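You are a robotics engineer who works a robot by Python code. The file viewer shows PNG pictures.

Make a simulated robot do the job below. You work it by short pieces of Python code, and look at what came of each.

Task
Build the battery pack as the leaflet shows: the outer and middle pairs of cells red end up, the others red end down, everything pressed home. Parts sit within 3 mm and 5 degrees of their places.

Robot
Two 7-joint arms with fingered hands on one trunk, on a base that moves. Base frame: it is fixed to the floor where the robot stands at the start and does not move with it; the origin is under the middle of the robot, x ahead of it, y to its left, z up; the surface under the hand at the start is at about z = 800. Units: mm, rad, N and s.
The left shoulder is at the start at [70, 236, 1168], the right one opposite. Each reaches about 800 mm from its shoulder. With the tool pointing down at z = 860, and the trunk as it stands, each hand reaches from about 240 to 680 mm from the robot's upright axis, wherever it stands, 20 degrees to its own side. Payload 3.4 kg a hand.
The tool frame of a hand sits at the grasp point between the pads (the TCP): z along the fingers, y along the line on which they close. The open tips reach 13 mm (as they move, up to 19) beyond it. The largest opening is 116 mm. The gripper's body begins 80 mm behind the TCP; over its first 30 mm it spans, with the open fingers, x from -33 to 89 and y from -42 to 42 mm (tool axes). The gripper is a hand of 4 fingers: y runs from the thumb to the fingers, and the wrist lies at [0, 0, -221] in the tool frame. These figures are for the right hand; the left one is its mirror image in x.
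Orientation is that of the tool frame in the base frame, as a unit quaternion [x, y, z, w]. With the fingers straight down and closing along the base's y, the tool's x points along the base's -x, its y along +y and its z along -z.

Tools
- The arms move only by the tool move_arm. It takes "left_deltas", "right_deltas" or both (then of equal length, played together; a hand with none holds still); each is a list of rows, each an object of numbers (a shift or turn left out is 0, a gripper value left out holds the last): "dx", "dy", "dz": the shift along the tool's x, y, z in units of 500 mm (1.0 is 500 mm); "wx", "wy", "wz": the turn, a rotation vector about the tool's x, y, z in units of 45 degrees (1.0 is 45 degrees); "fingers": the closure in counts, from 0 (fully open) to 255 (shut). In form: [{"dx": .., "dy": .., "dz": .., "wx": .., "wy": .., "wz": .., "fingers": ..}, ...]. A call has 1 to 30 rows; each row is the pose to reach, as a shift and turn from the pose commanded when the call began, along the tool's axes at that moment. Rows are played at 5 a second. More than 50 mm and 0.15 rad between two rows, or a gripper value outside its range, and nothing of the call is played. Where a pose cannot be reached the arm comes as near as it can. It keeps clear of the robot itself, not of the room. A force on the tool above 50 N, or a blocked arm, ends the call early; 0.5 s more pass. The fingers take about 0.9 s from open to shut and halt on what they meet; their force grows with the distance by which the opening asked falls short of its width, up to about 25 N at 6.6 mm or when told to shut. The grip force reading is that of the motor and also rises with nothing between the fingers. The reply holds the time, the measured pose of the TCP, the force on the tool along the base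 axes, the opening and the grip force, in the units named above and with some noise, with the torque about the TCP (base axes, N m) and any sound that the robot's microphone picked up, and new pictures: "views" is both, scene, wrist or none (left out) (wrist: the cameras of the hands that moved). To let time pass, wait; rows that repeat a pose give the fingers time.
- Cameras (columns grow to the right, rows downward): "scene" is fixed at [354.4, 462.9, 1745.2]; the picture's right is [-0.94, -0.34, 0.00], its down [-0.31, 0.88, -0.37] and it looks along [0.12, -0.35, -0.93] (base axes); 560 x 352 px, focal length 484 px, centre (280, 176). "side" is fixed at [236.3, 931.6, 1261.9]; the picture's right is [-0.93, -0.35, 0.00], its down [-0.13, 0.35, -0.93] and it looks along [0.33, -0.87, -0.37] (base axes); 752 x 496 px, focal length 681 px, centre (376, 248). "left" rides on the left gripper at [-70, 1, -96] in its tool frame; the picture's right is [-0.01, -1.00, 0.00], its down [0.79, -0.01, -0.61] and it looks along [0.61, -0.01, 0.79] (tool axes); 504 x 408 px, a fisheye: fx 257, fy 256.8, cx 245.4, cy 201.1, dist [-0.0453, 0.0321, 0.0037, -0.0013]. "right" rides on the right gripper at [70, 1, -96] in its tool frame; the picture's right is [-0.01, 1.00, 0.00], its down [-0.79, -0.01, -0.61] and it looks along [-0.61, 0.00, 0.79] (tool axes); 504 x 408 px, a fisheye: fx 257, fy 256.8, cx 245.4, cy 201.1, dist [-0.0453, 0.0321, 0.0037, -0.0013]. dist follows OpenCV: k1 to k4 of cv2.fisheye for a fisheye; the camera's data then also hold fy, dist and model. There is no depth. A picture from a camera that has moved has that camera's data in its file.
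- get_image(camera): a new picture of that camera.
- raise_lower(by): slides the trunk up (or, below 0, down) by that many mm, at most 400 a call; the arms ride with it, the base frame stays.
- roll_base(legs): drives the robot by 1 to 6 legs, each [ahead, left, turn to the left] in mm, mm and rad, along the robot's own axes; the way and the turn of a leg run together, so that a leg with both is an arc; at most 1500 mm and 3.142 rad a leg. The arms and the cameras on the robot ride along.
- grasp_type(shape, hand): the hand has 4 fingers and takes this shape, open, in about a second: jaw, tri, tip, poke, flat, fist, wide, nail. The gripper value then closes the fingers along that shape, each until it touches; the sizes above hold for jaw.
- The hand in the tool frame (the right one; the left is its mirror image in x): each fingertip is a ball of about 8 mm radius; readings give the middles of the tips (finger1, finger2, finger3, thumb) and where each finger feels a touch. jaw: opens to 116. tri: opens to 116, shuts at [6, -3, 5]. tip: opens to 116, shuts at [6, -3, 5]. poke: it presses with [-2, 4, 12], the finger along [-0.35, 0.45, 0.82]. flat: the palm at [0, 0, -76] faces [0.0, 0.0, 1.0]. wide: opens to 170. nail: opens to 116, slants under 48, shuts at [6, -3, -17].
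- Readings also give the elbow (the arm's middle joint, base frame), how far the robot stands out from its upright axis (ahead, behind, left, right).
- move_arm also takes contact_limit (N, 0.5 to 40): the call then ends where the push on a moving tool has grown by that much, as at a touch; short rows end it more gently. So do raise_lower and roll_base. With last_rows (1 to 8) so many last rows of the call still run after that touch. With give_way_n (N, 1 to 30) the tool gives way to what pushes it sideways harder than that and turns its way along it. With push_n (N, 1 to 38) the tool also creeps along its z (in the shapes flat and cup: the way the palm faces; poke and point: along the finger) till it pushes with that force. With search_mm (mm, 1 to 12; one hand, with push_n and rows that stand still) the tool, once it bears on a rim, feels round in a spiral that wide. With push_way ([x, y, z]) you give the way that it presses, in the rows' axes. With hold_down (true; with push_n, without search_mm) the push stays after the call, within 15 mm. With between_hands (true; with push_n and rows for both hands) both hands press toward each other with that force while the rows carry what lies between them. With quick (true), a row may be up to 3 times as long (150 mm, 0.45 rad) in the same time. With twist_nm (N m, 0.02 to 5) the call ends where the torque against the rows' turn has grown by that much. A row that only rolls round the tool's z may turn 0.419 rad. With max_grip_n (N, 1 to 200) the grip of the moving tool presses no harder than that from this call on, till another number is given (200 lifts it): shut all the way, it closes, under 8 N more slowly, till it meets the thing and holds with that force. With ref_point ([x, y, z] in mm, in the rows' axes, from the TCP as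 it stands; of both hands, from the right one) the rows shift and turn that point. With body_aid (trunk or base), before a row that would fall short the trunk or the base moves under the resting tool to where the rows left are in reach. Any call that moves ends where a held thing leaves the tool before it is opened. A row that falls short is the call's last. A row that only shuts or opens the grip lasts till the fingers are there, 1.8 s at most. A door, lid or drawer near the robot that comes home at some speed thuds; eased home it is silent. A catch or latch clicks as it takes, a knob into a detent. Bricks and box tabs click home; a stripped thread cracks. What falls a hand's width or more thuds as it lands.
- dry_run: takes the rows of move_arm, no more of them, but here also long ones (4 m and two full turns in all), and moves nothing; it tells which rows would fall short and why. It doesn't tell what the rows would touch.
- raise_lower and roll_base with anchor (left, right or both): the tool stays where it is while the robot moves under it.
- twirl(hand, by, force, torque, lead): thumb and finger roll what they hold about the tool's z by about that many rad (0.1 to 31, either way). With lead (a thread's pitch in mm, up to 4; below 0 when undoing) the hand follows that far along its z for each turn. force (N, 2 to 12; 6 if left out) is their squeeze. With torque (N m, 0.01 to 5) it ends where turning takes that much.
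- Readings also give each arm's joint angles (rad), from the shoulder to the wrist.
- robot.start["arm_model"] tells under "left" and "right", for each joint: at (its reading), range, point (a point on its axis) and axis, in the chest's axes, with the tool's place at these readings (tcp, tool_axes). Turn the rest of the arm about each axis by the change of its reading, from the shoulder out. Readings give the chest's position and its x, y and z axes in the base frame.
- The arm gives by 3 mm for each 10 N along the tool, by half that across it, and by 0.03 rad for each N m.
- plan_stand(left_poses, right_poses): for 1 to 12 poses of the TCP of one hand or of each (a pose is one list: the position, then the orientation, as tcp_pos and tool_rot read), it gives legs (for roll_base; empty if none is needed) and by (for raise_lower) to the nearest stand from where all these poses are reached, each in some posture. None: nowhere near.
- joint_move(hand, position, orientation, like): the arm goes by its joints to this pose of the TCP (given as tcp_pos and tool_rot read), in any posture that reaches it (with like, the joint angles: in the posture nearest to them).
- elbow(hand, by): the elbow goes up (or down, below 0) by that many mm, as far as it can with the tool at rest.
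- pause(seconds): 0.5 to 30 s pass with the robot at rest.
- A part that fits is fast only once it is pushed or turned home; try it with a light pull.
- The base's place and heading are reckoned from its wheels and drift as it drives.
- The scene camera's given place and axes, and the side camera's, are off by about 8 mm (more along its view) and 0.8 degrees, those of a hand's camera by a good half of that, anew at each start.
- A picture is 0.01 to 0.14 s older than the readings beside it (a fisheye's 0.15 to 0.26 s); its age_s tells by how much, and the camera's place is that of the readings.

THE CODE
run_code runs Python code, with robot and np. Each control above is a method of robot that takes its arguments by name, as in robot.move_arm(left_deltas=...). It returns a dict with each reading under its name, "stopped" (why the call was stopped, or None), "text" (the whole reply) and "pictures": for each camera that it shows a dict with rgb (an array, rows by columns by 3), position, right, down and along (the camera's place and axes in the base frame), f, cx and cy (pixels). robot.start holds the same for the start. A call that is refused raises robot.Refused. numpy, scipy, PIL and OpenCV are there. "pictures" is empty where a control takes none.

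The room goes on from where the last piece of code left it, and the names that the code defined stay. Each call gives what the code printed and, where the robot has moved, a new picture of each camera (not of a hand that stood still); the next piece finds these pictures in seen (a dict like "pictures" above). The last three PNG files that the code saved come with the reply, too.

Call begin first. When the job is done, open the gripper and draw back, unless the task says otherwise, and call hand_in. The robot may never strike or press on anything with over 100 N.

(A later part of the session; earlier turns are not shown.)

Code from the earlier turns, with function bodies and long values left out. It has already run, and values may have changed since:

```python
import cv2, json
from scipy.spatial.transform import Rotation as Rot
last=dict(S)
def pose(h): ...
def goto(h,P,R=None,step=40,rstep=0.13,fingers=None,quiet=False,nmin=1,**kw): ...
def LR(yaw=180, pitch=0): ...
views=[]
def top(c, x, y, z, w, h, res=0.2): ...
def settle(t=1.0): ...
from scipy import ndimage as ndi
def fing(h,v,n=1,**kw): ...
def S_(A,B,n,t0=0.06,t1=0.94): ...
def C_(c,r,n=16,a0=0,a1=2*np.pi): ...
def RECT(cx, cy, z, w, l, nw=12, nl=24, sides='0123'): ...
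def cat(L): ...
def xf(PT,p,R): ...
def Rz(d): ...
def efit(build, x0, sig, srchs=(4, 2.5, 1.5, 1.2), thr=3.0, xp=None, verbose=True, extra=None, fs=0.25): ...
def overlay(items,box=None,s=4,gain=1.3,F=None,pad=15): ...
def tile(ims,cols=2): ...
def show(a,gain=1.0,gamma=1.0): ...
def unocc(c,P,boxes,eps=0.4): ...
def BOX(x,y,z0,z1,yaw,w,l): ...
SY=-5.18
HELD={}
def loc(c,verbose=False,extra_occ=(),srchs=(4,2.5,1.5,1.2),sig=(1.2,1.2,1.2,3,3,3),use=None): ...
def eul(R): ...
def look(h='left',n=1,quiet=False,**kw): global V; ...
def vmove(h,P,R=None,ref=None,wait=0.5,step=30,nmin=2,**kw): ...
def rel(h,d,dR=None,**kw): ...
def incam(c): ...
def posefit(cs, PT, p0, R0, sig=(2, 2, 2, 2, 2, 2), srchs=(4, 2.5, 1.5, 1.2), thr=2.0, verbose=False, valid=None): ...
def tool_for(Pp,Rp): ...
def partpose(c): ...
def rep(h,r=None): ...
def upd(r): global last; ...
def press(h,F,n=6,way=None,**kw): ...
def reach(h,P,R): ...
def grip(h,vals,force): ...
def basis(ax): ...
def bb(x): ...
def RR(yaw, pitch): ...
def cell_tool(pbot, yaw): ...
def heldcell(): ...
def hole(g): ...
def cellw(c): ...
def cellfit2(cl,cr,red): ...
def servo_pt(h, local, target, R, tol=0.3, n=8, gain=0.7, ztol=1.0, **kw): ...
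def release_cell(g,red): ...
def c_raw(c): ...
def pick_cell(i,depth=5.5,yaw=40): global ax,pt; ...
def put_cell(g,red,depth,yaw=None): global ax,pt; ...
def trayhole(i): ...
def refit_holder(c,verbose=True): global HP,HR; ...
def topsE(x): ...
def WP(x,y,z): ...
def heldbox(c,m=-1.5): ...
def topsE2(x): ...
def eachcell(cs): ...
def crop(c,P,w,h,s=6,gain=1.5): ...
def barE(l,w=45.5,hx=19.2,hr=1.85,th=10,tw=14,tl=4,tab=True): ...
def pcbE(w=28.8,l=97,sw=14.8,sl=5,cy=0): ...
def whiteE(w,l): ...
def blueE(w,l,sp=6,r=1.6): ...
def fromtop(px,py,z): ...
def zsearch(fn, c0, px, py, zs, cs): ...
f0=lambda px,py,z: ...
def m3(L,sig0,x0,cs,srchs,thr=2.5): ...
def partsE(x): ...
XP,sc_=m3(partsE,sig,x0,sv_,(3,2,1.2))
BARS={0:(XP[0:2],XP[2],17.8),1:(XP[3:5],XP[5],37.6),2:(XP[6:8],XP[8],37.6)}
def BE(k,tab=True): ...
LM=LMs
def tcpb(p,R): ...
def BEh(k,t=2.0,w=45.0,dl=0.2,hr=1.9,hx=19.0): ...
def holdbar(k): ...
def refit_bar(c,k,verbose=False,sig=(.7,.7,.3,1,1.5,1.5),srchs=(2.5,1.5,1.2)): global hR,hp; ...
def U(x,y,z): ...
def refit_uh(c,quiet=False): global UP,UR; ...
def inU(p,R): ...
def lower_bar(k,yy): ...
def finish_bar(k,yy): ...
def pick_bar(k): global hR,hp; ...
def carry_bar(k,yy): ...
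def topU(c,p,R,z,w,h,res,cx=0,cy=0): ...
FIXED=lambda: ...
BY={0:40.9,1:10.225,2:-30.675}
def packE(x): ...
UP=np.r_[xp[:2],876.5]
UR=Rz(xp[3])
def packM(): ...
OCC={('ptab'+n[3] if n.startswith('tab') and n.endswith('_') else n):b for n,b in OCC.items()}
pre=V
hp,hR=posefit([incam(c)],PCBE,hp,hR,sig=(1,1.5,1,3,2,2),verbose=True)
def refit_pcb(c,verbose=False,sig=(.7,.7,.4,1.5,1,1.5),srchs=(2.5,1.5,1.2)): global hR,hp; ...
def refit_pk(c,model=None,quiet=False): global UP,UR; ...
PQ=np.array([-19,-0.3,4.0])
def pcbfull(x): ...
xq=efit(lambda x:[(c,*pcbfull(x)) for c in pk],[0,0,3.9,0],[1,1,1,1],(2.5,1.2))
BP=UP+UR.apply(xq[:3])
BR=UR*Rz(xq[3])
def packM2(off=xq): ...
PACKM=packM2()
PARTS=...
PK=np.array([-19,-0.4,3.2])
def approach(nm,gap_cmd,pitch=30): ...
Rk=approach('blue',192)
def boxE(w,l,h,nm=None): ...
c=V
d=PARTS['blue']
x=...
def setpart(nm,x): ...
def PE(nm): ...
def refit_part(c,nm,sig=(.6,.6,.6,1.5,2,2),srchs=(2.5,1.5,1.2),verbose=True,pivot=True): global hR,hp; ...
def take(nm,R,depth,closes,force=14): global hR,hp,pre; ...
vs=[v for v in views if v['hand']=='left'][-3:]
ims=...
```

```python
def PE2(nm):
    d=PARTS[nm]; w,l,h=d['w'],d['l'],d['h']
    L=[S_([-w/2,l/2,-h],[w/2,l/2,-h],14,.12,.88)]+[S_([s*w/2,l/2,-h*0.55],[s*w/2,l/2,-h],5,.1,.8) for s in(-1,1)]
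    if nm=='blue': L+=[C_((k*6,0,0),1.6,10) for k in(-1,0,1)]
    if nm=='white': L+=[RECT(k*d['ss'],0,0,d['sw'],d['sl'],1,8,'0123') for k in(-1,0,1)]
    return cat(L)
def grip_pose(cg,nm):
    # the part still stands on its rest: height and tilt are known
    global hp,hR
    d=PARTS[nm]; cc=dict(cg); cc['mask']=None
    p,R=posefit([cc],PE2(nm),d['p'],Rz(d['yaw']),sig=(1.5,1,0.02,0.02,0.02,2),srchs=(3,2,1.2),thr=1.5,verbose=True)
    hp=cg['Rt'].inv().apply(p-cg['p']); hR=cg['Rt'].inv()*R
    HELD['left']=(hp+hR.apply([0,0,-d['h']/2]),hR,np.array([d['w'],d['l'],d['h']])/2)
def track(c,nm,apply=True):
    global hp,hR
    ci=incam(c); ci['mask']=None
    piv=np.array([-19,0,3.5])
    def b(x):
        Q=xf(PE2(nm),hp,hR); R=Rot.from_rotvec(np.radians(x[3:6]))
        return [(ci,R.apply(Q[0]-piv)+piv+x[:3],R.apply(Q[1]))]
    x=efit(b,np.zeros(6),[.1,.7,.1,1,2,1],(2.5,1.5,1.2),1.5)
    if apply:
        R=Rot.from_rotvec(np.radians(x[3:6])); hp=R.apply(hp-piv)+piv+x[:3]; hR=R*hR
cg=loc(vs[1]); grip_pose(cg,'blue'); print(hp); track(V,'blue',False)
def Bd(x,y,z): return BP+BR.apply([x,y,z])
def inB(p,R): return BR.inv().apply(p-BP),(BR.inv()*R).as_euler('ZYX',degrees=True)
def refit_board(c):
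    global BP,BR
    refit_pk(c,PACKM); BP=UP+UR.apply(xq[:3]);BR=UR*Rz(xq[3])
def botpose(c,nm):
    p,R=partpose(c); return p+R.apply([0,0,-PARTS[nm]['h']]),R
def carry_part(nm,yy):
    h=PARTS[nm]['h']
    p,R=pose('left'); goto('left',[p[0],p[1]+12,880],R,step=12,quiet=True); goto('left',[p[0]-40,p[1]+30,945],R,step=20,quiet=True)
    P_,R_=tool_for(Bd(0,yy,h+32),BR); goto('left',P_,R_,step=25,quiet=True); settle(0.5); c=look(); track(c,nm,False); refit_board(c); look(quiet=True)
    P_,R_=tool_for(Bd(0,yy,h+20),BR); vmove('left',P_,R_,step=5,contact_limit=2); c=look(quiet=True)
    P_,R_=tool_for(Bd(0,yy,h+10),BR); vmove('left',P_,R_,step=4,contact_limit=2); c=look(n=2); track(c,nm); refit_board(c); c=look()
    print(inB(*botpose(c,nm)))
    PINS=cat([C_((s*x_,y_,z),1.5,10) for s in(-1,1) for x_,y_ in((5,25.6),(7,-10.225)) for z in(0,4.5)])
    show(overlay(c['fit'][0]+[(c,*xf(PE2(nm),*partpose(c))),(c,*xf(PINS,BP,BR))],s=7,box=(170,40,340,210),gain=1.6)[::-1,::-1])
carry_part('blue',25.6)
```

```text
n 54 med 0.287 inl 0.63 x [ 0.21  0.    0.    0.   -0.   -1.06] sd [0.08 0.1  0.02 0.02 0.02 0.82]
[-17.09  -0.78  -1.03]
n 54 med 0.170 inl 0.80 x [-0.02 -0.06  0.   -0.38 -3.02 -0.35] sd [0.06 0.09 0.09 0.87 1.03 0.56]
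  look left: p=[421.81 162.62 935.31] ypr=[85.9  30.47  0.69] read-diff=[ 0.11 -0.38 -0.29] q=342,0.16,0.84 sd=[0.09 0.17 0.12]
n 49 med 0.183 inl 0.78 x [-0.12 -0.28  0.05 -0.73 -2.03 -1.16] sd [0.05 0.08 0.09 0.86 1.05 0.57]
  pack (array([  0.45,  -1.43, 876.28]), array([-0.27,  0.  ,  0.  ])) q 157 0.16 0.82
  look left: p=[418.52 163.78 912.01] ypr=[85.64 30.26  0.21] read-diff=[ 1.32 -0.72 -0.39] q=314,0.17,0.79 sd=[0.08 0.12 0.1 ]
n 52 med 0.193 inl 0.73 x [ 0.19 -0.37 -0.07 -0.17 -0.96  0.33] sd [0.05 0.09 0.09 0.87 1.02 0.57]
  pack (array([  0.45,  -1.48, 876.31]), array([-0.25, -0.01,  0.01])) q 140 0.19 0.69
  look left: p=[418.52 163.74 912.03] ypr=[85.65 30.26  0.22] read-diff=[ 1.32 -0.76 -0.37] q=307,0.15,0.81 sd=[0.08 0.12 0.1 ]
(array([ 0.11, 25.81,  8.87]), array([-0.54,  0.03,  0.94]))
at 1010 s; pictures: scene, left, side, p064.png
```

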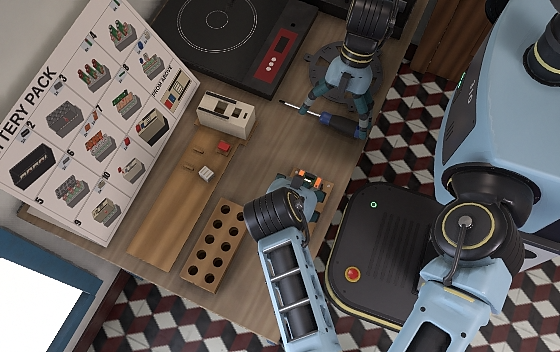

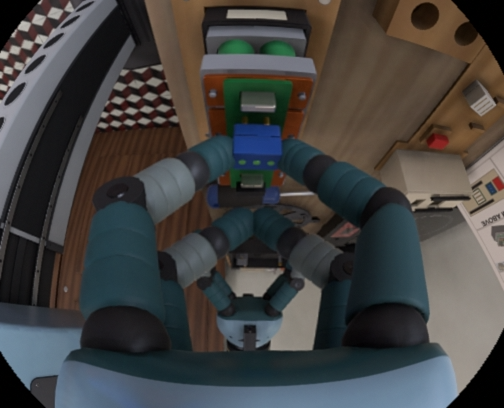

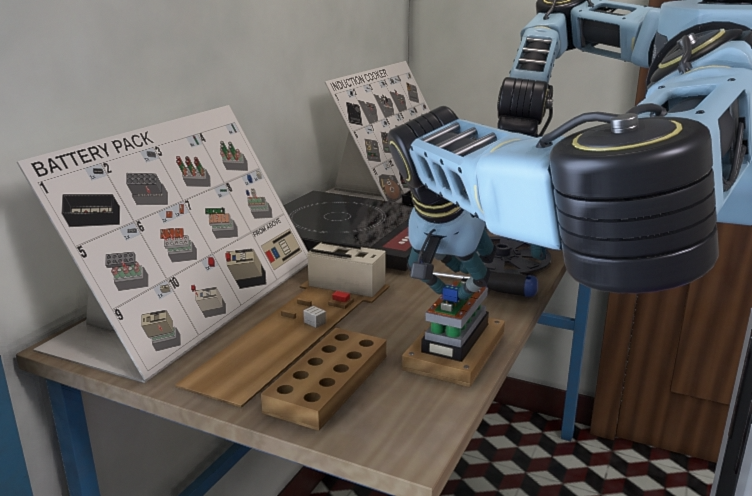

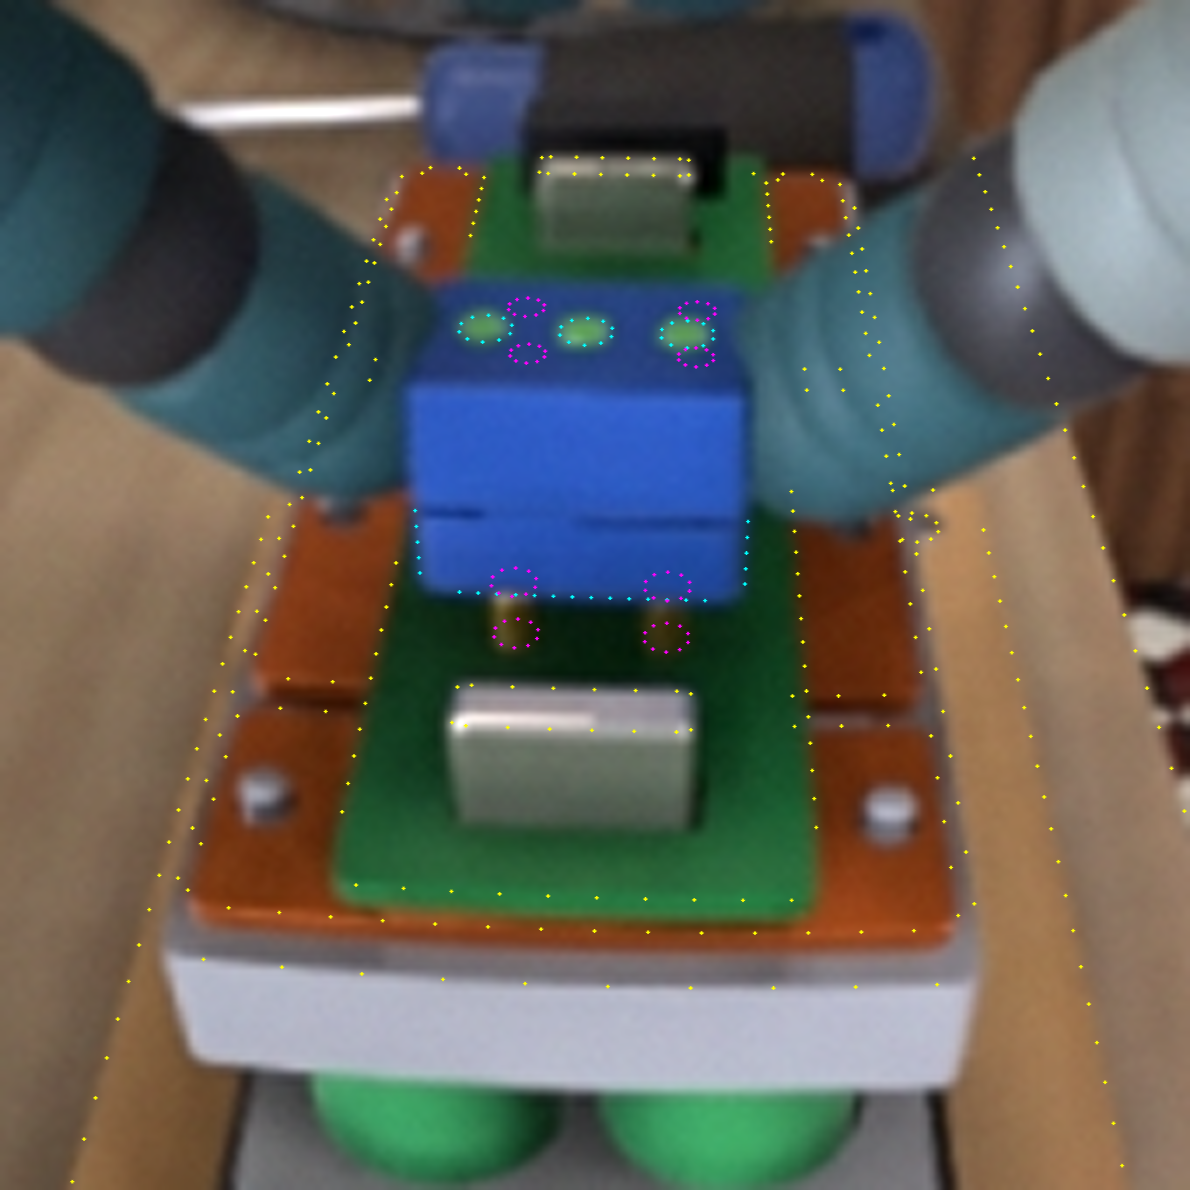

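```python
def lower_part(nm,yy,x=0.0,lim=3):
    h=PARTS[nm]['h']; bl=hp+hR.apply([0,0,-h])
    P_,R_=tool_for(Bd(x,yy,h+6),BR)
    servo_pt('left',bl,Bd(x,yy,6),R_,tol=0.3,n=10,ztol=0.9,gain=0.65,contact_limit=2)
    print('  before',inB(*botpose(V,nm)))
    r=rel('left',[0,0,-7.5],step=0.7,contact_limit=lim); rep('left'); c=look(n=2)
    print('  after',inB(*botpose(c,nm))); track(c,nm,False)
    show(overlay([(c,*xf(PE2(nm),*partpose(c)))],s=8,box=(190,70,320,190),gain=1.6)[::-1,::-1])
lower_part('blue',25.6,0.05)
```

```text
servo 10 err [-0.22  0.54 -0.08] [-0.02  0.15  0.2 ] q 304 0.19 0.71
  before (array([ 0.33, 25.09,  6.08]), array([-0.2 , -0.15,  0.04]))
   SOUND at 1029.1
   >> heard: snap | stopped in row 11 (left hand): the force on the tool changed by as much as was asked; the commanded pose now lies on the row's line, as far along as the tool got
[1029.1] left p=[418.7 164.  902.9] F=[1.1, 0.3, 1.4] T=[-0.01, -0.04, 0.0] gap=17.0 gf=13.9 touch=4
   >> heard: snap | stopped in row 11 (left hand): the force on the tool changed by as much as was asked; the commanded pose now lies on the row's line, as far along as the tool got
[1029.6] left p=[418.8 163.8 902.9] F=[0.2, 0.22, 2.19] T=[0.03, 0.02, 0.0] gap=17.0 gf=14.3 touch=4
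  look left: p=[418.83 164.44 903.45] ypr=[85.75 31.13 -0.08] read-diff=[0.03 0.64 0.55] q=323,0.24,0.66 sd=[0.1  0.12 0.11]
  after (array([ 0.4 , 26.19,  0.06]), array([-0.29, -0.26,  0.08]))
n 54 med 0.375 inl 0.52 x [ 0.05  0.2  -0.04 -0.21 -3.73 -0.17] sd [0.07 0.09 0.09 0.88 1.27 0.6 ]
at 1030 s; pictures: scene, left, side, p065.png
```

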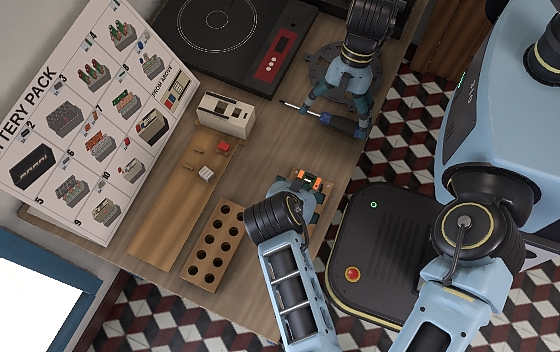

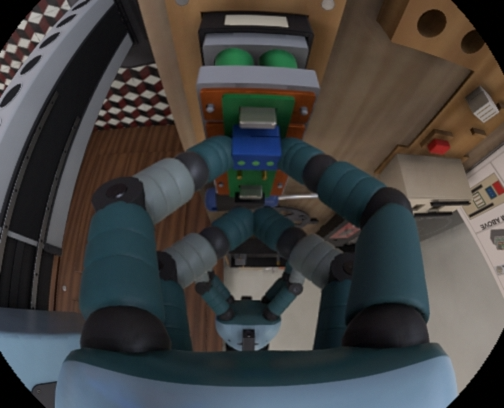

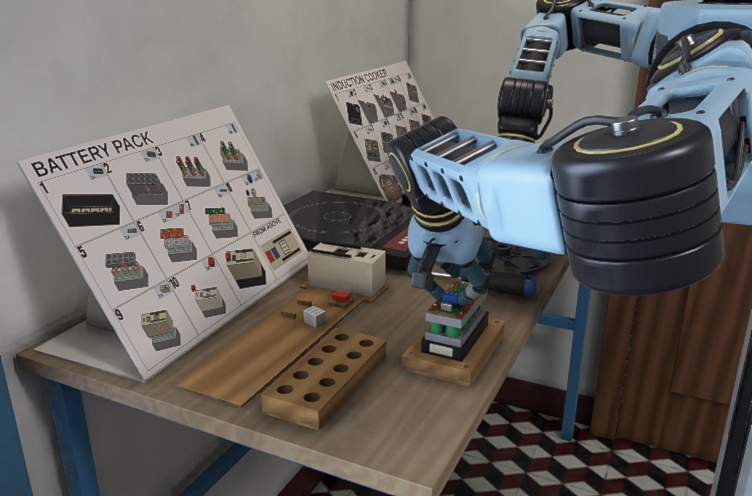

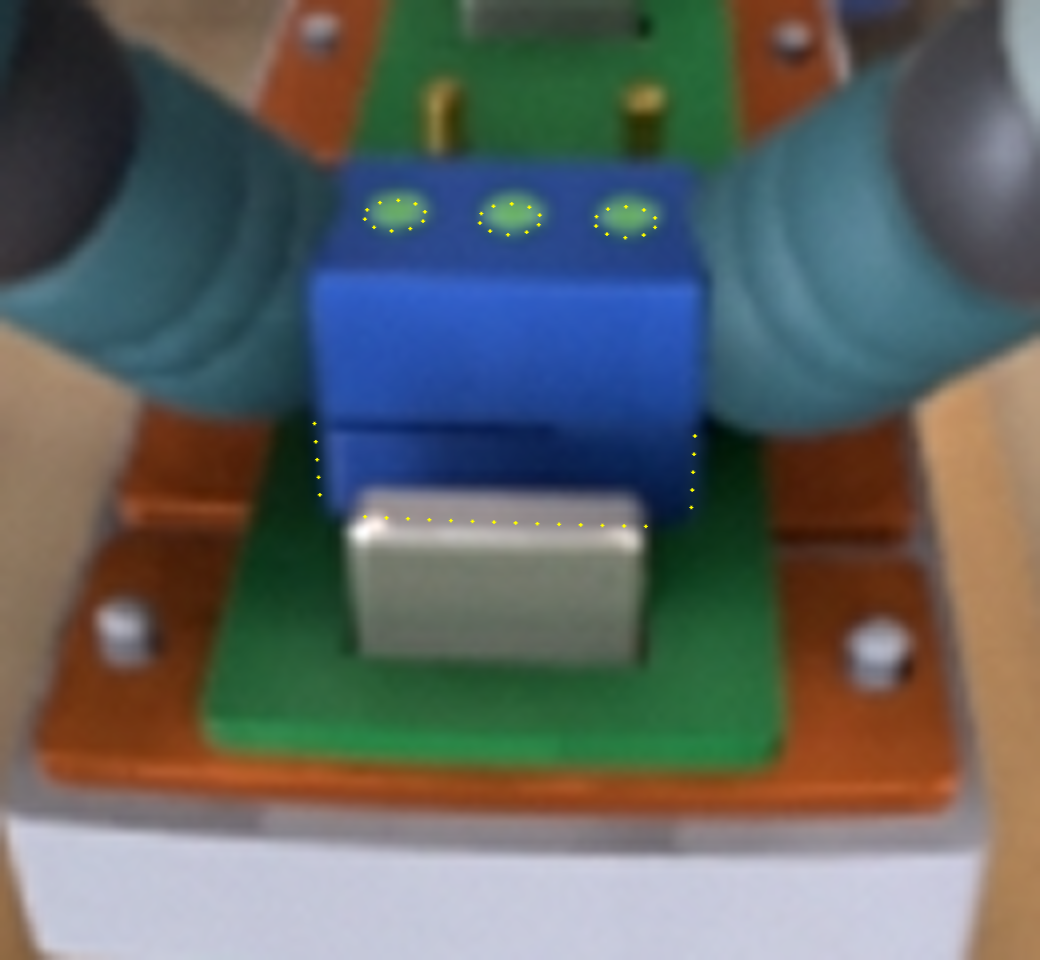

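```python
def press_top(pt_,Rq,F=14,cmd=250):
    rel('left',[0,0,8],step=4,wait=0); rel('left',[0,0,14],step=7); fing('left',cmd,4); look(quiet=True)
    servo_pt('left',PQ,pt_+[0,0,15],Rq,tol=1.0,n=3,ztol=1.5)
    rel('left',[0,0,-7],step=1.2,contact_limit=3); c=look(quiet=True); z0=c['p'][2]
    press('left',F,8,way=[0,0,-1]); c=look(quiet=True); print('  tips above top',c['p']+c['Rt'].apply(PQ)-pt_,'sank',z0-c['p'][2])
    rel('left',[0,0,10],step=3,wait=0); rel('left',[0,0,14],step=7)
upd(robot.move_arm(left_deltas=[{'fingers':v} for v in(210,200,195,195,195)])); HELD.pop('left')
press_top(Bd(0,25.6,15.3),LR(90+SY,30))
OCC['ppblue']=BOX(*Bd(0,25.6,0)[:2],880.5,896,SY,19.8,13)
fing('left',175,3); c=look(); refit_board(c)
p,R=posefit([c],PE2('blue')[0][24:].reshape(-1,3) is not None and (PE2('blue')[0][24:],PE2('blue')[1][24:]),Bd(0,25.6,15.2),BR,sig=(1,.3,2,.1,.1,2),verbose=True); print(inB(p,R))
Rk=approach('white',178)
c=V; d=PARTS['white']
def wE(x):
    w,l,h=x[4:7]
    return xf(cat([boxE(w,l,h)]+[RECT(k*x[7],0,0,x[8],x[9],1,8) for k in(-1,0,1)]),x[:3],Rz(x[3]))
x=efit(lambda x:[(cc,*(lambda P:(P[0][:n_],P[1][:n_]) if False else P)(wE(x))) for cc in [c]],[*d['p'],d['yaw'],d['w'],d['l'],d['h']-0.5,8,1.5,16],[.5,.5,.3,1,1,1,1,.5,.5,1],(2,1.2),1.5)
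show(overlay(efit.last[0],F=efit.last[1],s=9,gain=1.3,pad=30)[::-1,::-1])
```

```text
servo 2 err [ 0.01 -0.3   0.48] [-0.12  0.3  -0.05] q 310 0.25 0.68
[1039.7] left p=[417.7 164.4 920.3] F=[-0.2, 0.9, 0.6] T=[-0.01, -0.03, 0.0] gap=1.7 gf=0.2 touch=4
   >> stopped in row 6 (left hand): the force on the tool changed by as much as was asked; the commanded pose now lies on the row's line, as far along as the tool got
[1042.3] left p=[418.1 163.2 919.1] F=[1.35, 0.0, 13.11] T=[0.21, -0.16, -0.04] gap=1.4 gf=0.0 touch=4
  tips above top [ 0.59  0.21 10.25] sank 0.7957731087682305
  look left: p=[419.06 165.94 939.18] ypr=[84.65 29.75 -0.26] read-diff=[ 0.26 -1.36 -1.42] q=435,0.25,0.67 sd=[0.11 0.16 0.12]
  pack (array([  0.68,  -1.52, 876.21]), array([0.17, 0.01, 0.01])) q 238 0.25 0.65
n 30 med 0.229 inl 0.70 x [ 0.21 -0.04  0.17  0.    0.    0.27] sd [0.1  0.29 0.31 0.1  0.1  1.12]
(array([ 0.21, 25.58, 15.37]), array([0.27, 0.  , 0.  ]))
ok
  look left: p=[620.09 140.04 894.63] ypr=[68.94 29.94 -0.39] read-diff=[-0.11 -0.56  1.23] q=276,0.18,0.78 sd=[0.17 0.18 0.16]
  servo 3 err [-0.3   0.16  0.08] [-0.05  0.27  0.34] q 265 0.26 0.73
  look left: p=[620.58 138.3  853.11] ypr=[68.31 29.85 -0.28] read-diff=[-0.42  0.6   0.81] q=263,0.24,0.72 sd=[0.15 0.14 0.13]
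n 112 med 0.122 inl 0.90 x [626.29 152.01 823.   -21.41  25.53  20.52  17.96   8.08   1.74  16.83] sd [0.1  0.27 0.25 0.26 0.13 0.19 0.18 0.05 0.07 0.47]
at 1056 s; pictures: scene, left, side, p066.png
```

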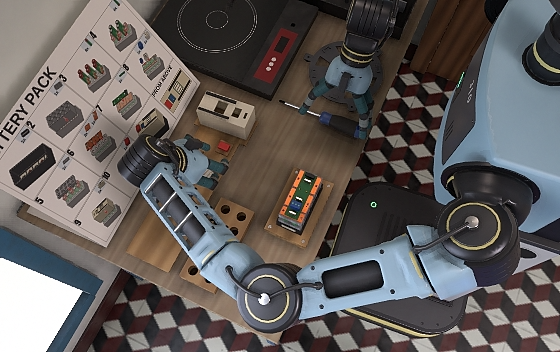

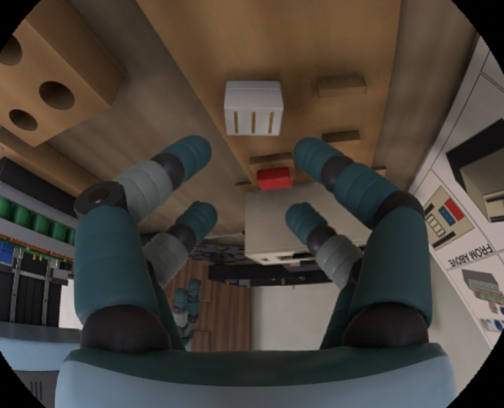

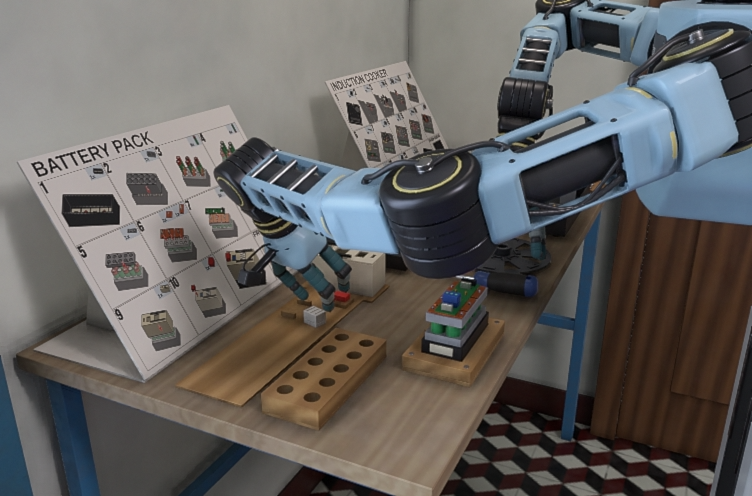

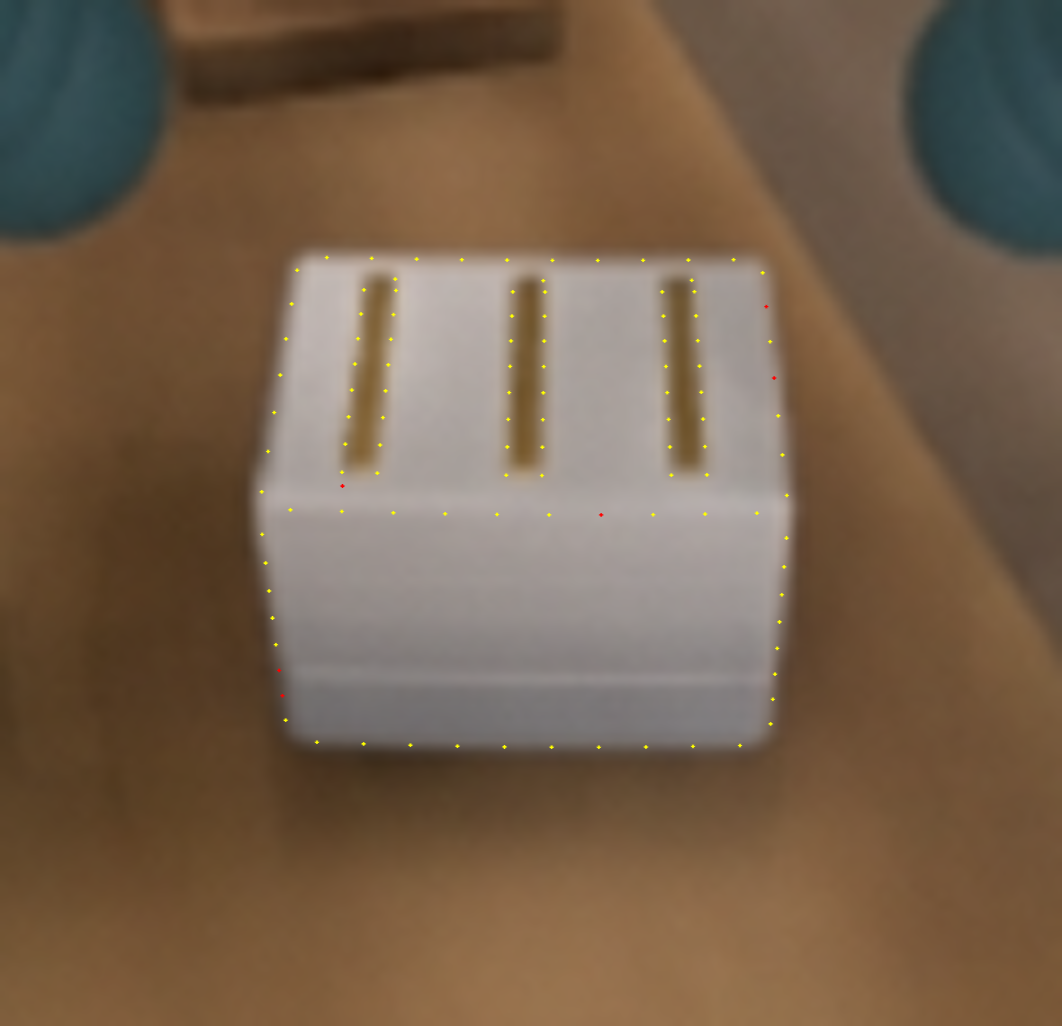

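```python
setpart('white',x); d.update(ss=8.05,sw=1.7,sl=16.0,l=20.3,h=18.1)
def PE2(nm):
    d=PARTS[nm]; w,l,h=d['w'],d['l'],d['h']
    L=[S_([-w/2,l/2,-h],[w/2,l/2,-h],14,.12,.88)]+[S_([s*w/2,l/2,-h*0.55],[s*w/2,l/2,-h],5,.1,.8) for s in(-1,1)]
    if nm=='blue': L+=[C_((k*6,0,0),1.6,10) for k in(-1,0,1)]
    if nm=='white': L+=[RECT(k*d['ss'],0,0,d['sw'],d['sl'],1,7,'02') for k in(-1,0,1)]+[S_([-w/2,-l/2,0],[w/2,-l/2,0],12,.15,.85)]
    return cat(L)
def take(nm,R,depth,closes,force=14):
    global hp,hR,pre,cg
    d=PARTS[nm]; t=d['p']+[0,0,-depth]
    r=vmove('left',t+[0,0,1.5]-R.apply(PK),R,step=3,contact_limit=3); look(quiet=True)
    servo_pt('left',PK,t,R,tol=0.6,n=5,ztol=0.6,contact_limit=3); rep('left')
    pre=V; LM.pop(nm)
    grip('left',closes,force); print(last['left_fingertips'])
    cg=look(n=2); grip_pose(cg,nm); print('  in hand',hp)
    i0=overlay(efit.last[0],F=efit.last[1],s=7,gain=1.4,box=(205,100,305,190))
    rel('left',[0,0,14],step=3.5,contact_limit=6); c=look(n=2); track(c,nm,False)
    print('  held',partpose(c)[0],partpose(c)[1].as_euler('ZYX',degrees=True))
    show(np.hstack([i0,overlay(efit.last[0],F=efit.last[1],s=7,gain=1.4,box=(205,100,305,190))]))
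fing('left',184,3); look(quiet=True)
take('white',Rk,4.5,[190,197,204,211,217,217,217])
```

```text
servo 0 err [-0.52  0.07 -0.39] [-0.02  0.03 -0.33] q 286 0.22 0.68
[1059.2] left p=[621.3 138.4 831. ] F=[0.11, -0.11, -0.31] T=[0.04, 0.03, 0.01] gap=31.8 gf=0.1 touch=0
[1061.0] left p=[621.3 138.4 831. ] F=[0.08, 0.03, -0.08] T=[-0.01, 0.0, 0.02] gap=21.2 gf=13.1 touch=4
[[-18.4, 18.7, 4.1], [19.2, 6.2, 0.0], [19.5, -6.2, 0.2], [-17.8, -18.4, 3.9]]
  look left: p=[621.14 138.18 830.75] ypr=[69.21 29.83  0.18] read-diff=[-0.16 -0.22 -0.25] q=234,0.20,0.71 sd=[0.2  0.11 0.16]
n 78 med 0.119 inl 0.90 x [ 0.23  0.68 -0.   -0.   -0.   -0.21] sd [0.04 0.07 0.02 0.02 0.02 0.32]
  in hand [-17.28   0.12  -0.96]
  look left: p=[621.7  138.12 846.52] ypr=[68.87 29.87 -0.2 ] read-diff=[0.1  1.32 1.42] q=243,0.22,0.70 sd=[0.17 0.17 0.12]
n 78 med 0.142 inl 0.92 x [-0.03 -0.06  0.01  0.18  0.59 -0.12] sd [0.06 0.04 0.09 0.47 0.85 0.27]
  held [627.16 152.58 838.75] [-21.77  -0.32  -0.04]
at 1063 s; pictures: scene, left, side, p067.png
```

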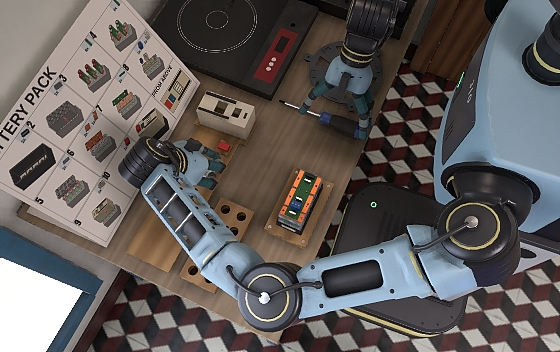

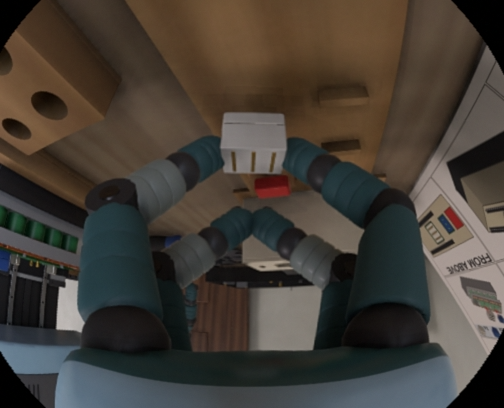

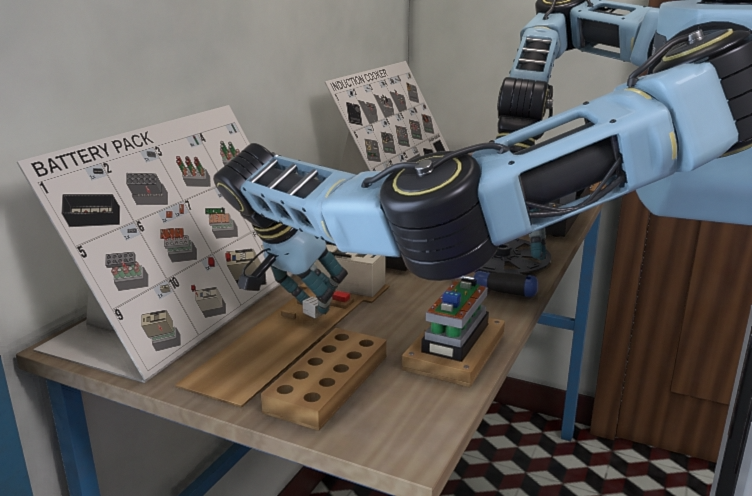

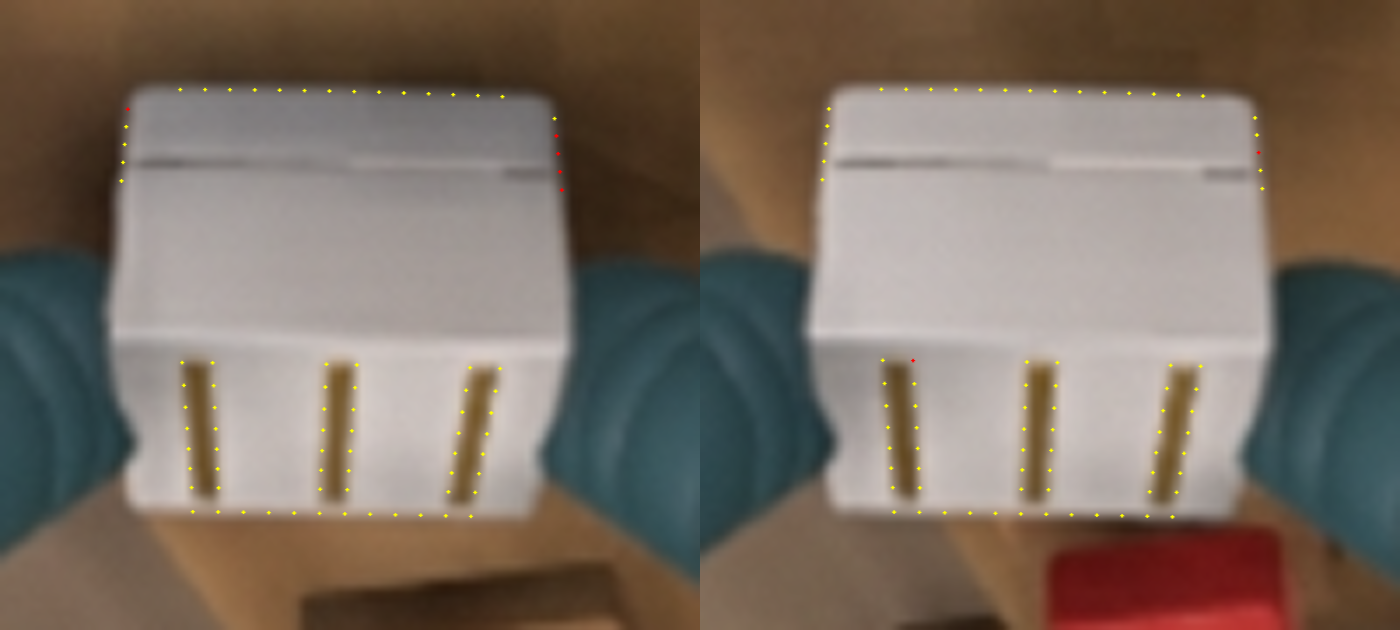

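```python
carry_part('white',-10.225)
```

```text
look left: p=[417.82 128.91 942.31] ypr=[85.84 30.15  0.51] read-diff=[ 0.32  0.11 -0.89] q=270,0.21,0.66 sd=[0.09 0.22 0.13]
n 78 med 0.124 inl 0.95 x [-0.14 -0.64  0.08  0.06 -0.42  0.22] sd [0.06 0.04 0.09 0.49 0.79 0.26]
  pack (array([  0.7 ,  -0.52, 876.52]), array([ 0.2 ,  0.01, -0.  ])) q 163 0.32 0.54
  look left: p=[415.99 128.65 915.85] ypr=[85.57 29.91  0.05] read-diff=[ 0.19  0.25 -0.05] q=228,0.23,0.64 sd=[0.07 0.17 0.11]
n 78 med 0.106 inl 0.95 x [-0.12 -0.63  0.07 -0.01 -0.31  0.12] sd [0.06 0.04 0.09 0.47 0.81 0.25]
  pack (array([  0.31,  -1.18, 876.63]), array([0.26, 0.  , 0.  ])) q 126 0.25 0.62
  look left: p=[415.99 128.95 915.77] ypr=[85.59 30.06  0.04] read-diff=[ 0.19  0.55 -0.13] q=226,0.20,0.72 sd=[0.07 0.14 0.1 ]
(array([ 0.5 , -9.18,  9.2 ]), array([-0.15, -0.17,  0.08]))
at 1072 s; pictures: scene, left, side, p068.png
```

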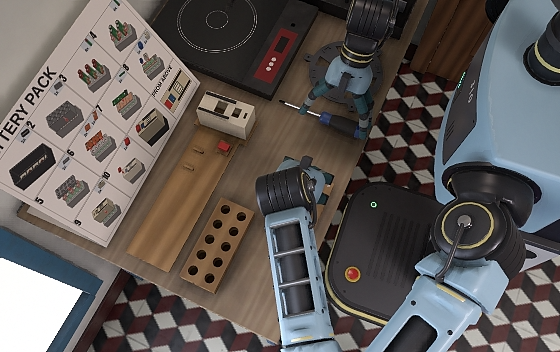

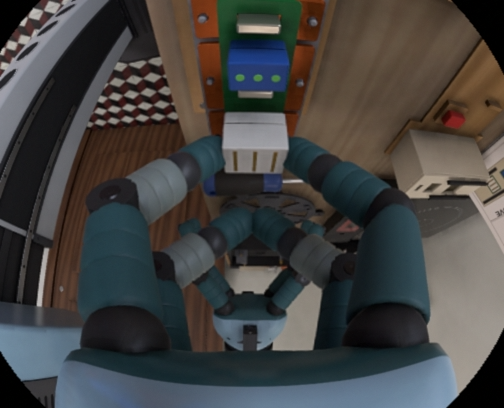

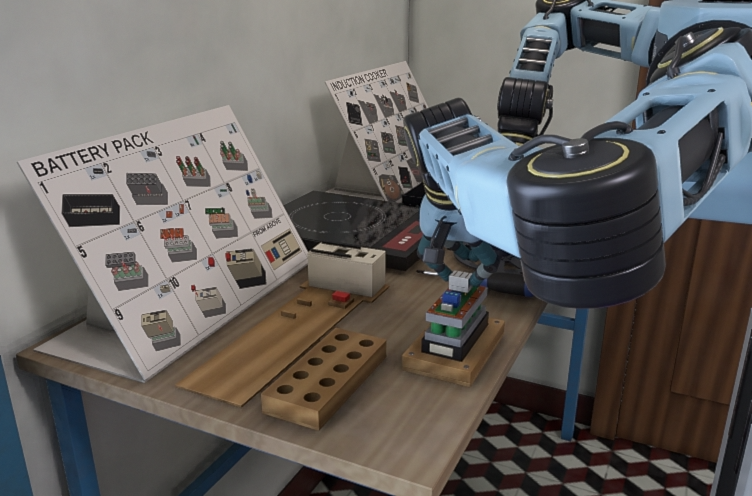

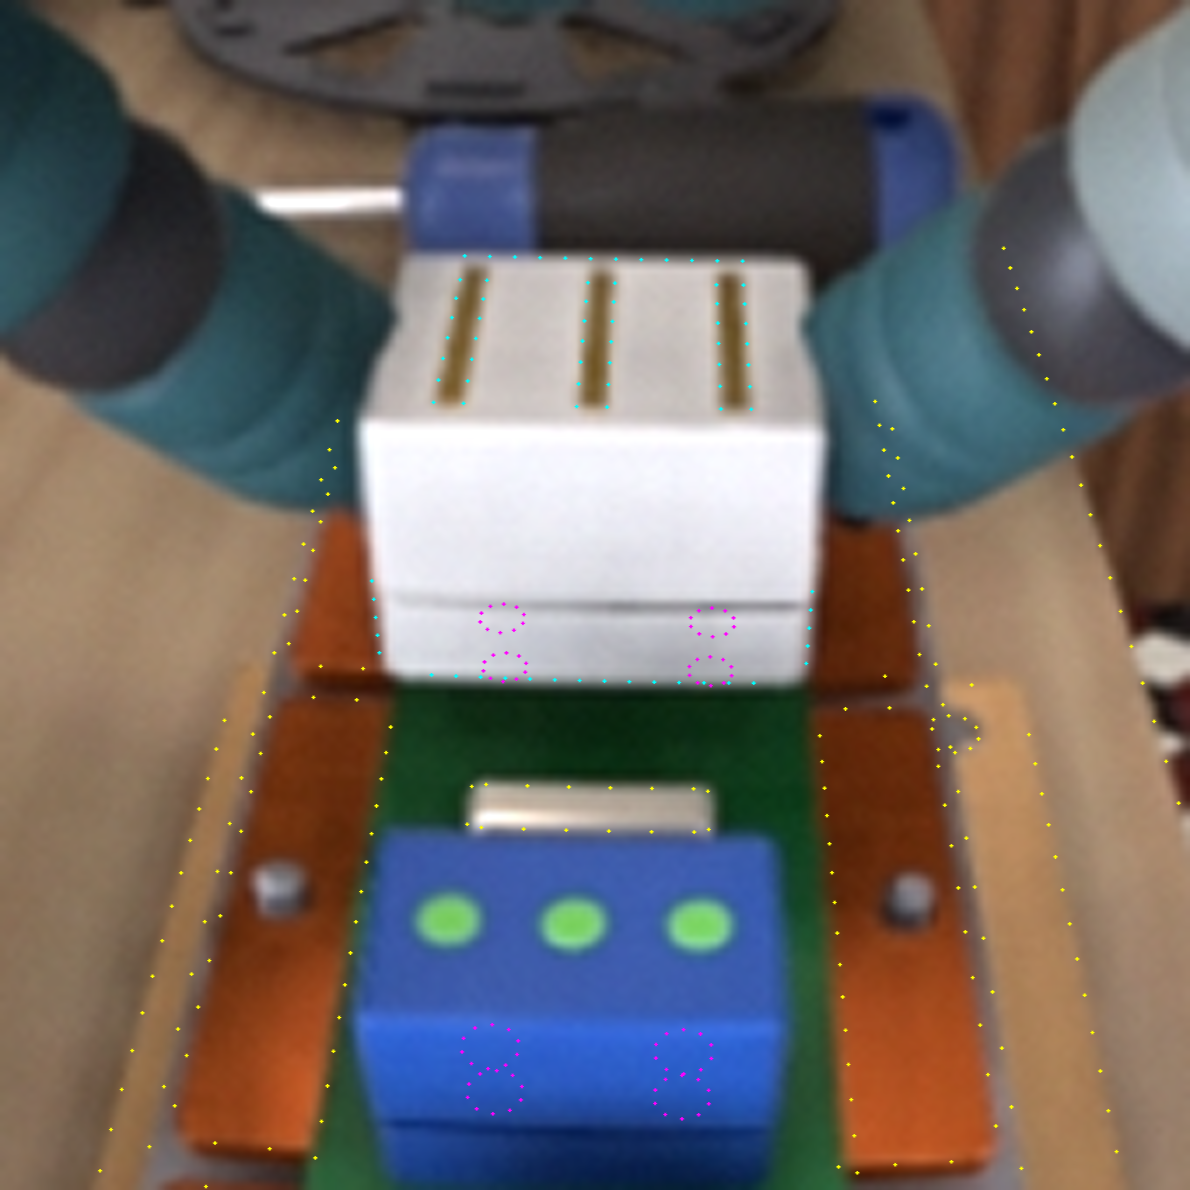

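```python
BRD=cat([RECT(0,0,0,28.1,98.2,10,50,'012')]+[C_((k*6,25.6,15.3),1.65,14) for k in(-1,0,1)])
def refit_brd(c):
    global BP,BR,xq,PACKM
    P=xf(BRD,BP,BR)[0]
    ok=unocc(c,P,[b for n,b in OCC.items() if n[:4]=='ptab' or n=='ppblue'],0.9)&(unocc(c,P,[heldbox(c)],-1.0) if 'left' in HELD else True)
    p,R=posefit([c],BRD,BP,BR,sig=(1,1,0.02,0.02,0.02,0.7),srchs=(2.5,1.5,1.2),valid=[ok],verbose=True)
    BP,BR=p,R; xq=np.r_[UR.inv().apply(BP-UP),(UR.inv()*BR).as_euler('ZYX',degrees=True)[0]]; print('  board in pack',xq)
    PACKM=packM2(xq); LM['pk']=xf(PACKM,UP,UR); LM['ppbluedots']=xf((BRD[0][-42:],BRD[1][-42:]),BP,BR)
refit_brd(V); c=look(n=2); refit_brd(c); print(inB(*botpose(c,'white')))
lower_part('white',-10.225)
```

```text
n 95 med 0.279 inl 0.66 x [ 0.38 -0.25 -0.   -0.    0.   -0.1 ] sd [0.05 0.07 0.02 0.02 0.02 0.13]
  board in pack [-0.03 -0.49  4.03 -0.3 ]
  look left: p=[416.02 129.01 915.84] ypr=[85.59 30.02  0.05] read-diff=[ 0.22  0.61 -0.06] q=278,0.20,0.75 sd=[0.06 0.13 0.1 ]
n 95 med 0.217 inl 0.66 x [ 0.02 -0.02 -0.   -0.    0.   -0.01] sd [0.05 0.07 0.02 0.02 0.02 0.12]
  board in pack [-0.01 -0.51  4.02 -0.32]
(array([ 0.12, -8.87,  9.29]), array([-0.05, -0.16,  0.13]))
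  servo 6 err [ 0.19 -0.05  0.16] [-0.13  0.15  0.04] q 272 0.18 0.76
  before (array([ -0.2 , -10.19,   5.84]), array([-0.04, -0.14,  0.14]))
   SOUND at 1081.9
   >> heard: snap | stopped in row 11 (left hand): the force on the tool changed by as much as was asked; the commanded pose now lies on the row's line, as far along as the tool got
[1081.9] left p=[414.9 128.6 907.7] F=[-0.7, -0.4, -0.1] T=[-0.01, 0.0, 0.03] gap=20.4 gf=11.0 touch=4
   >> heard: snap | stopped in row 11 (left hand): the force on the tool changed by as much as was asked; the commanded pose now lies on the row's line, as far along as the tool got
[1082.4] left p=[414.9 128.7 907.5] F=[-0.22, 0.04, 0.6] T=[0.03, 0.01, -0.02] gap=20.4 gf=11.9 touch=4
  look left: p=[415.59 127.91 906.93] ypr=[85.64 30.04  0.07] read-diff=[ 0.69 -0.79 -0.57] q=262,0.18,0.72 sd=[0.06 0.13 0.08]
  after (array([ -0.23, -10.02,   0.38]), array([-0.01, -0.14,  0.11]))
n 78 med 0.151 inl 0.79 x [ 0.13 -0.16 -0.02 -0.32  0.66  0.03] sd [0.07 0.04 0.09 0.49 0.88 0.28]
at 1082 s; pictures: scene, left, side, p069.png
```

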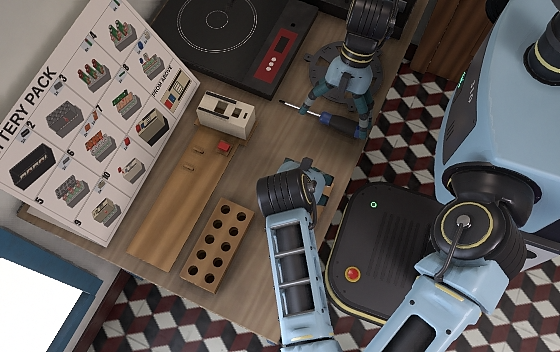

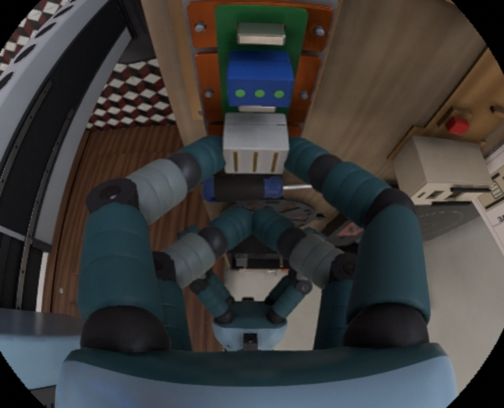

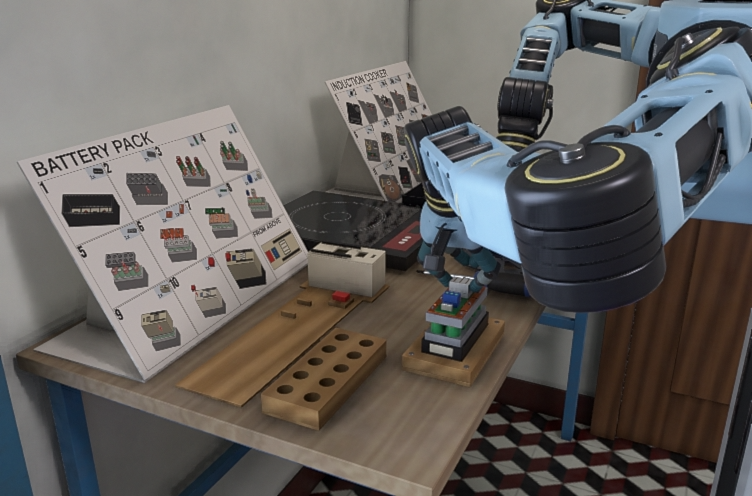

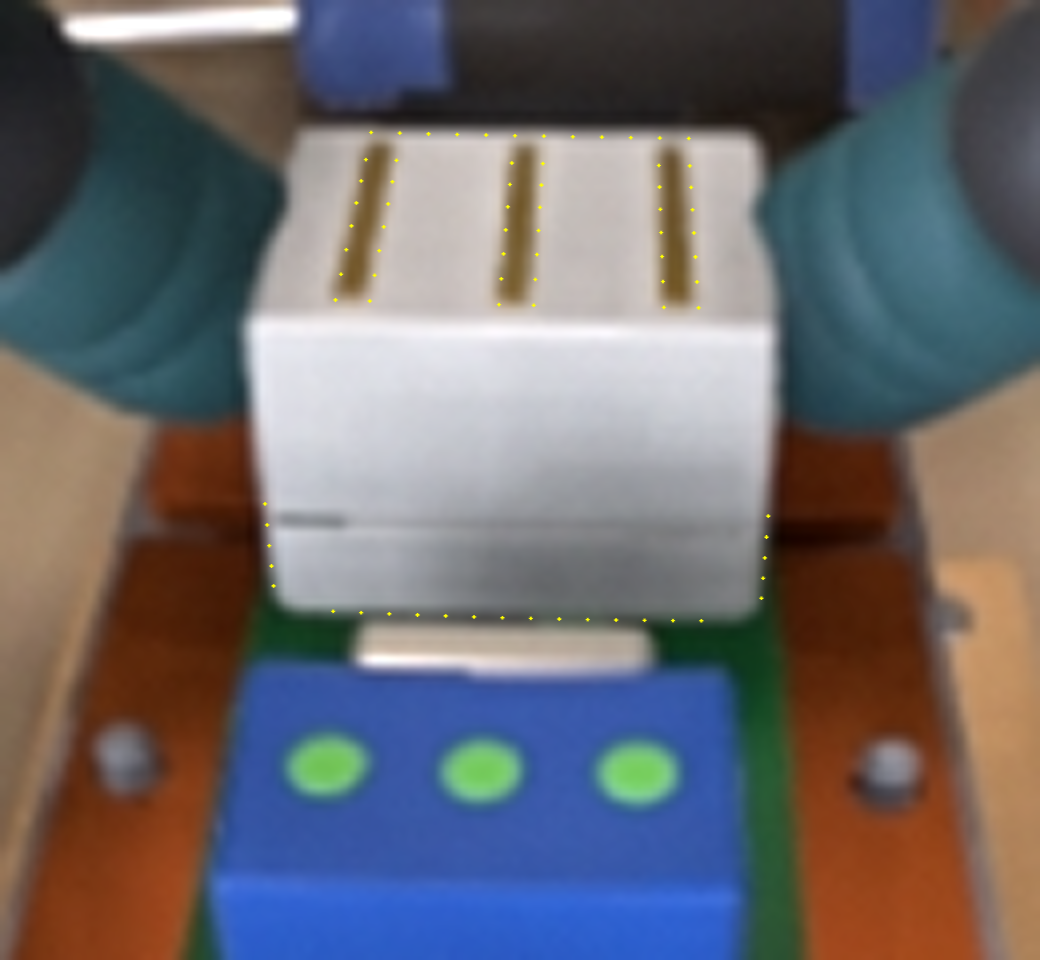

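```python
upd(robot.move_arm(left_deltas=[{'fingers':v} for v in(197,187,181,181,181)])); HELD.pop('left')
press_top(Bd(0,-10.225,18.2),LR(90+SY,30),F=16,cmd=246)
OCC['ppwhite']=BOX(*Bd(0,-10.225,0)[:2],880.5,899,SY,25.6,20.3)
fing('left',0,3)
pk=[]
for P_,yaw,pit in [([420,150,945],85,0),([408,155,940],-5,15)]:
    goto('left',P_,LR(yaw,pit),quiet=True); settle(.7); pk.append(look(n=2))
show(tile([crop(pk[0],U(0,0,0),130,230,5,1.5),crop(pk[1],U(0,0,-10),230,150,4,1.5)]))
cv_=[]
goto('left',[520,130,950],LR(60,0),quiet=True)
for P_,yaw,pit in [([620,60,925],120,0),([660,35,925],179,-5),([625,35,905],179,5)]:
    print(reach('left',P_,LR(yaw,pit)))
    goto('left',P_,LR(yaw,pit),quiet=True); settle(.7); cv_.append(look(n=2))
show(top(cv_[1],650,35,862,110,140,0.12),1.3)
show(tile([c['rgb'] for c in cv_],3),1.3)
```

```text
servo 2 err [-0.01 -0.14 -0.2 ] [ 0.09 -0.16  0.18] q 307 0.23 0.68
[1092.0] left p=[414.7 128.2 924.3] F=[0.5, -0.4, 2.6] T=[0.02, -0.05, 0.01] gap=4.0 gf=0.0 touch=4
   >> stopped in row 5 (left hand): the force on the tool changed by as much as was asked; the commanded pose now lies on the row's line, as far along as the tool got
[1094.3] left p=[414.2 129.  923.3] F=[-0.15, -0.29, 13.56] T=[0.19, -0.03, 0.05] gap=4.0 gf=0.1 touch=4
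  tips above top [-0.24 -0.06 10.98] sank 0.5210593841992477
  look left: p=[419.05 150.   946.  ] ypr=[85.28 -0.14  0.01] read-diff=[ 0.85  1.4  -0.5 ] q=556,0.19,0.76 sd=[0.11 0.16 0.13]
  look left: p=[408.12 156.89 939.41] ypr=[-4.97 14.99 -0.02] read-diff=[ 0.82  0.29 -1.09] q=346,0.22,0.68 sd=[0.22 0.14 0.13]
ok
  look left: p=[618.07  59.45 925.81] ypr=[119.89   0.17   0.02] read-diff=[-0.23 -0.65 -0.79] q=78,0.16,0.72 sd=[0.4  0.41 0.45]
ok
  look left: p=[661.43  34.79 924.04] ypr=[178.97  -5.2   -0.37] read-diff=[-0.37 -1.51  0.24] q=132,0.09,0.97 sd=[0.39 0.4  0.52]
ok
  look left: p=[623.56  35.48 905.05] ypr=[178.91   5.09   0.26] read-diff=[-0.94 -1.22  0.15] q=111,0.08,0.93 sd=[0.37 0.37 0.5 ]
at 1115 s; pictures: scene, left, side, p070.png, p071.png, p072.png
```

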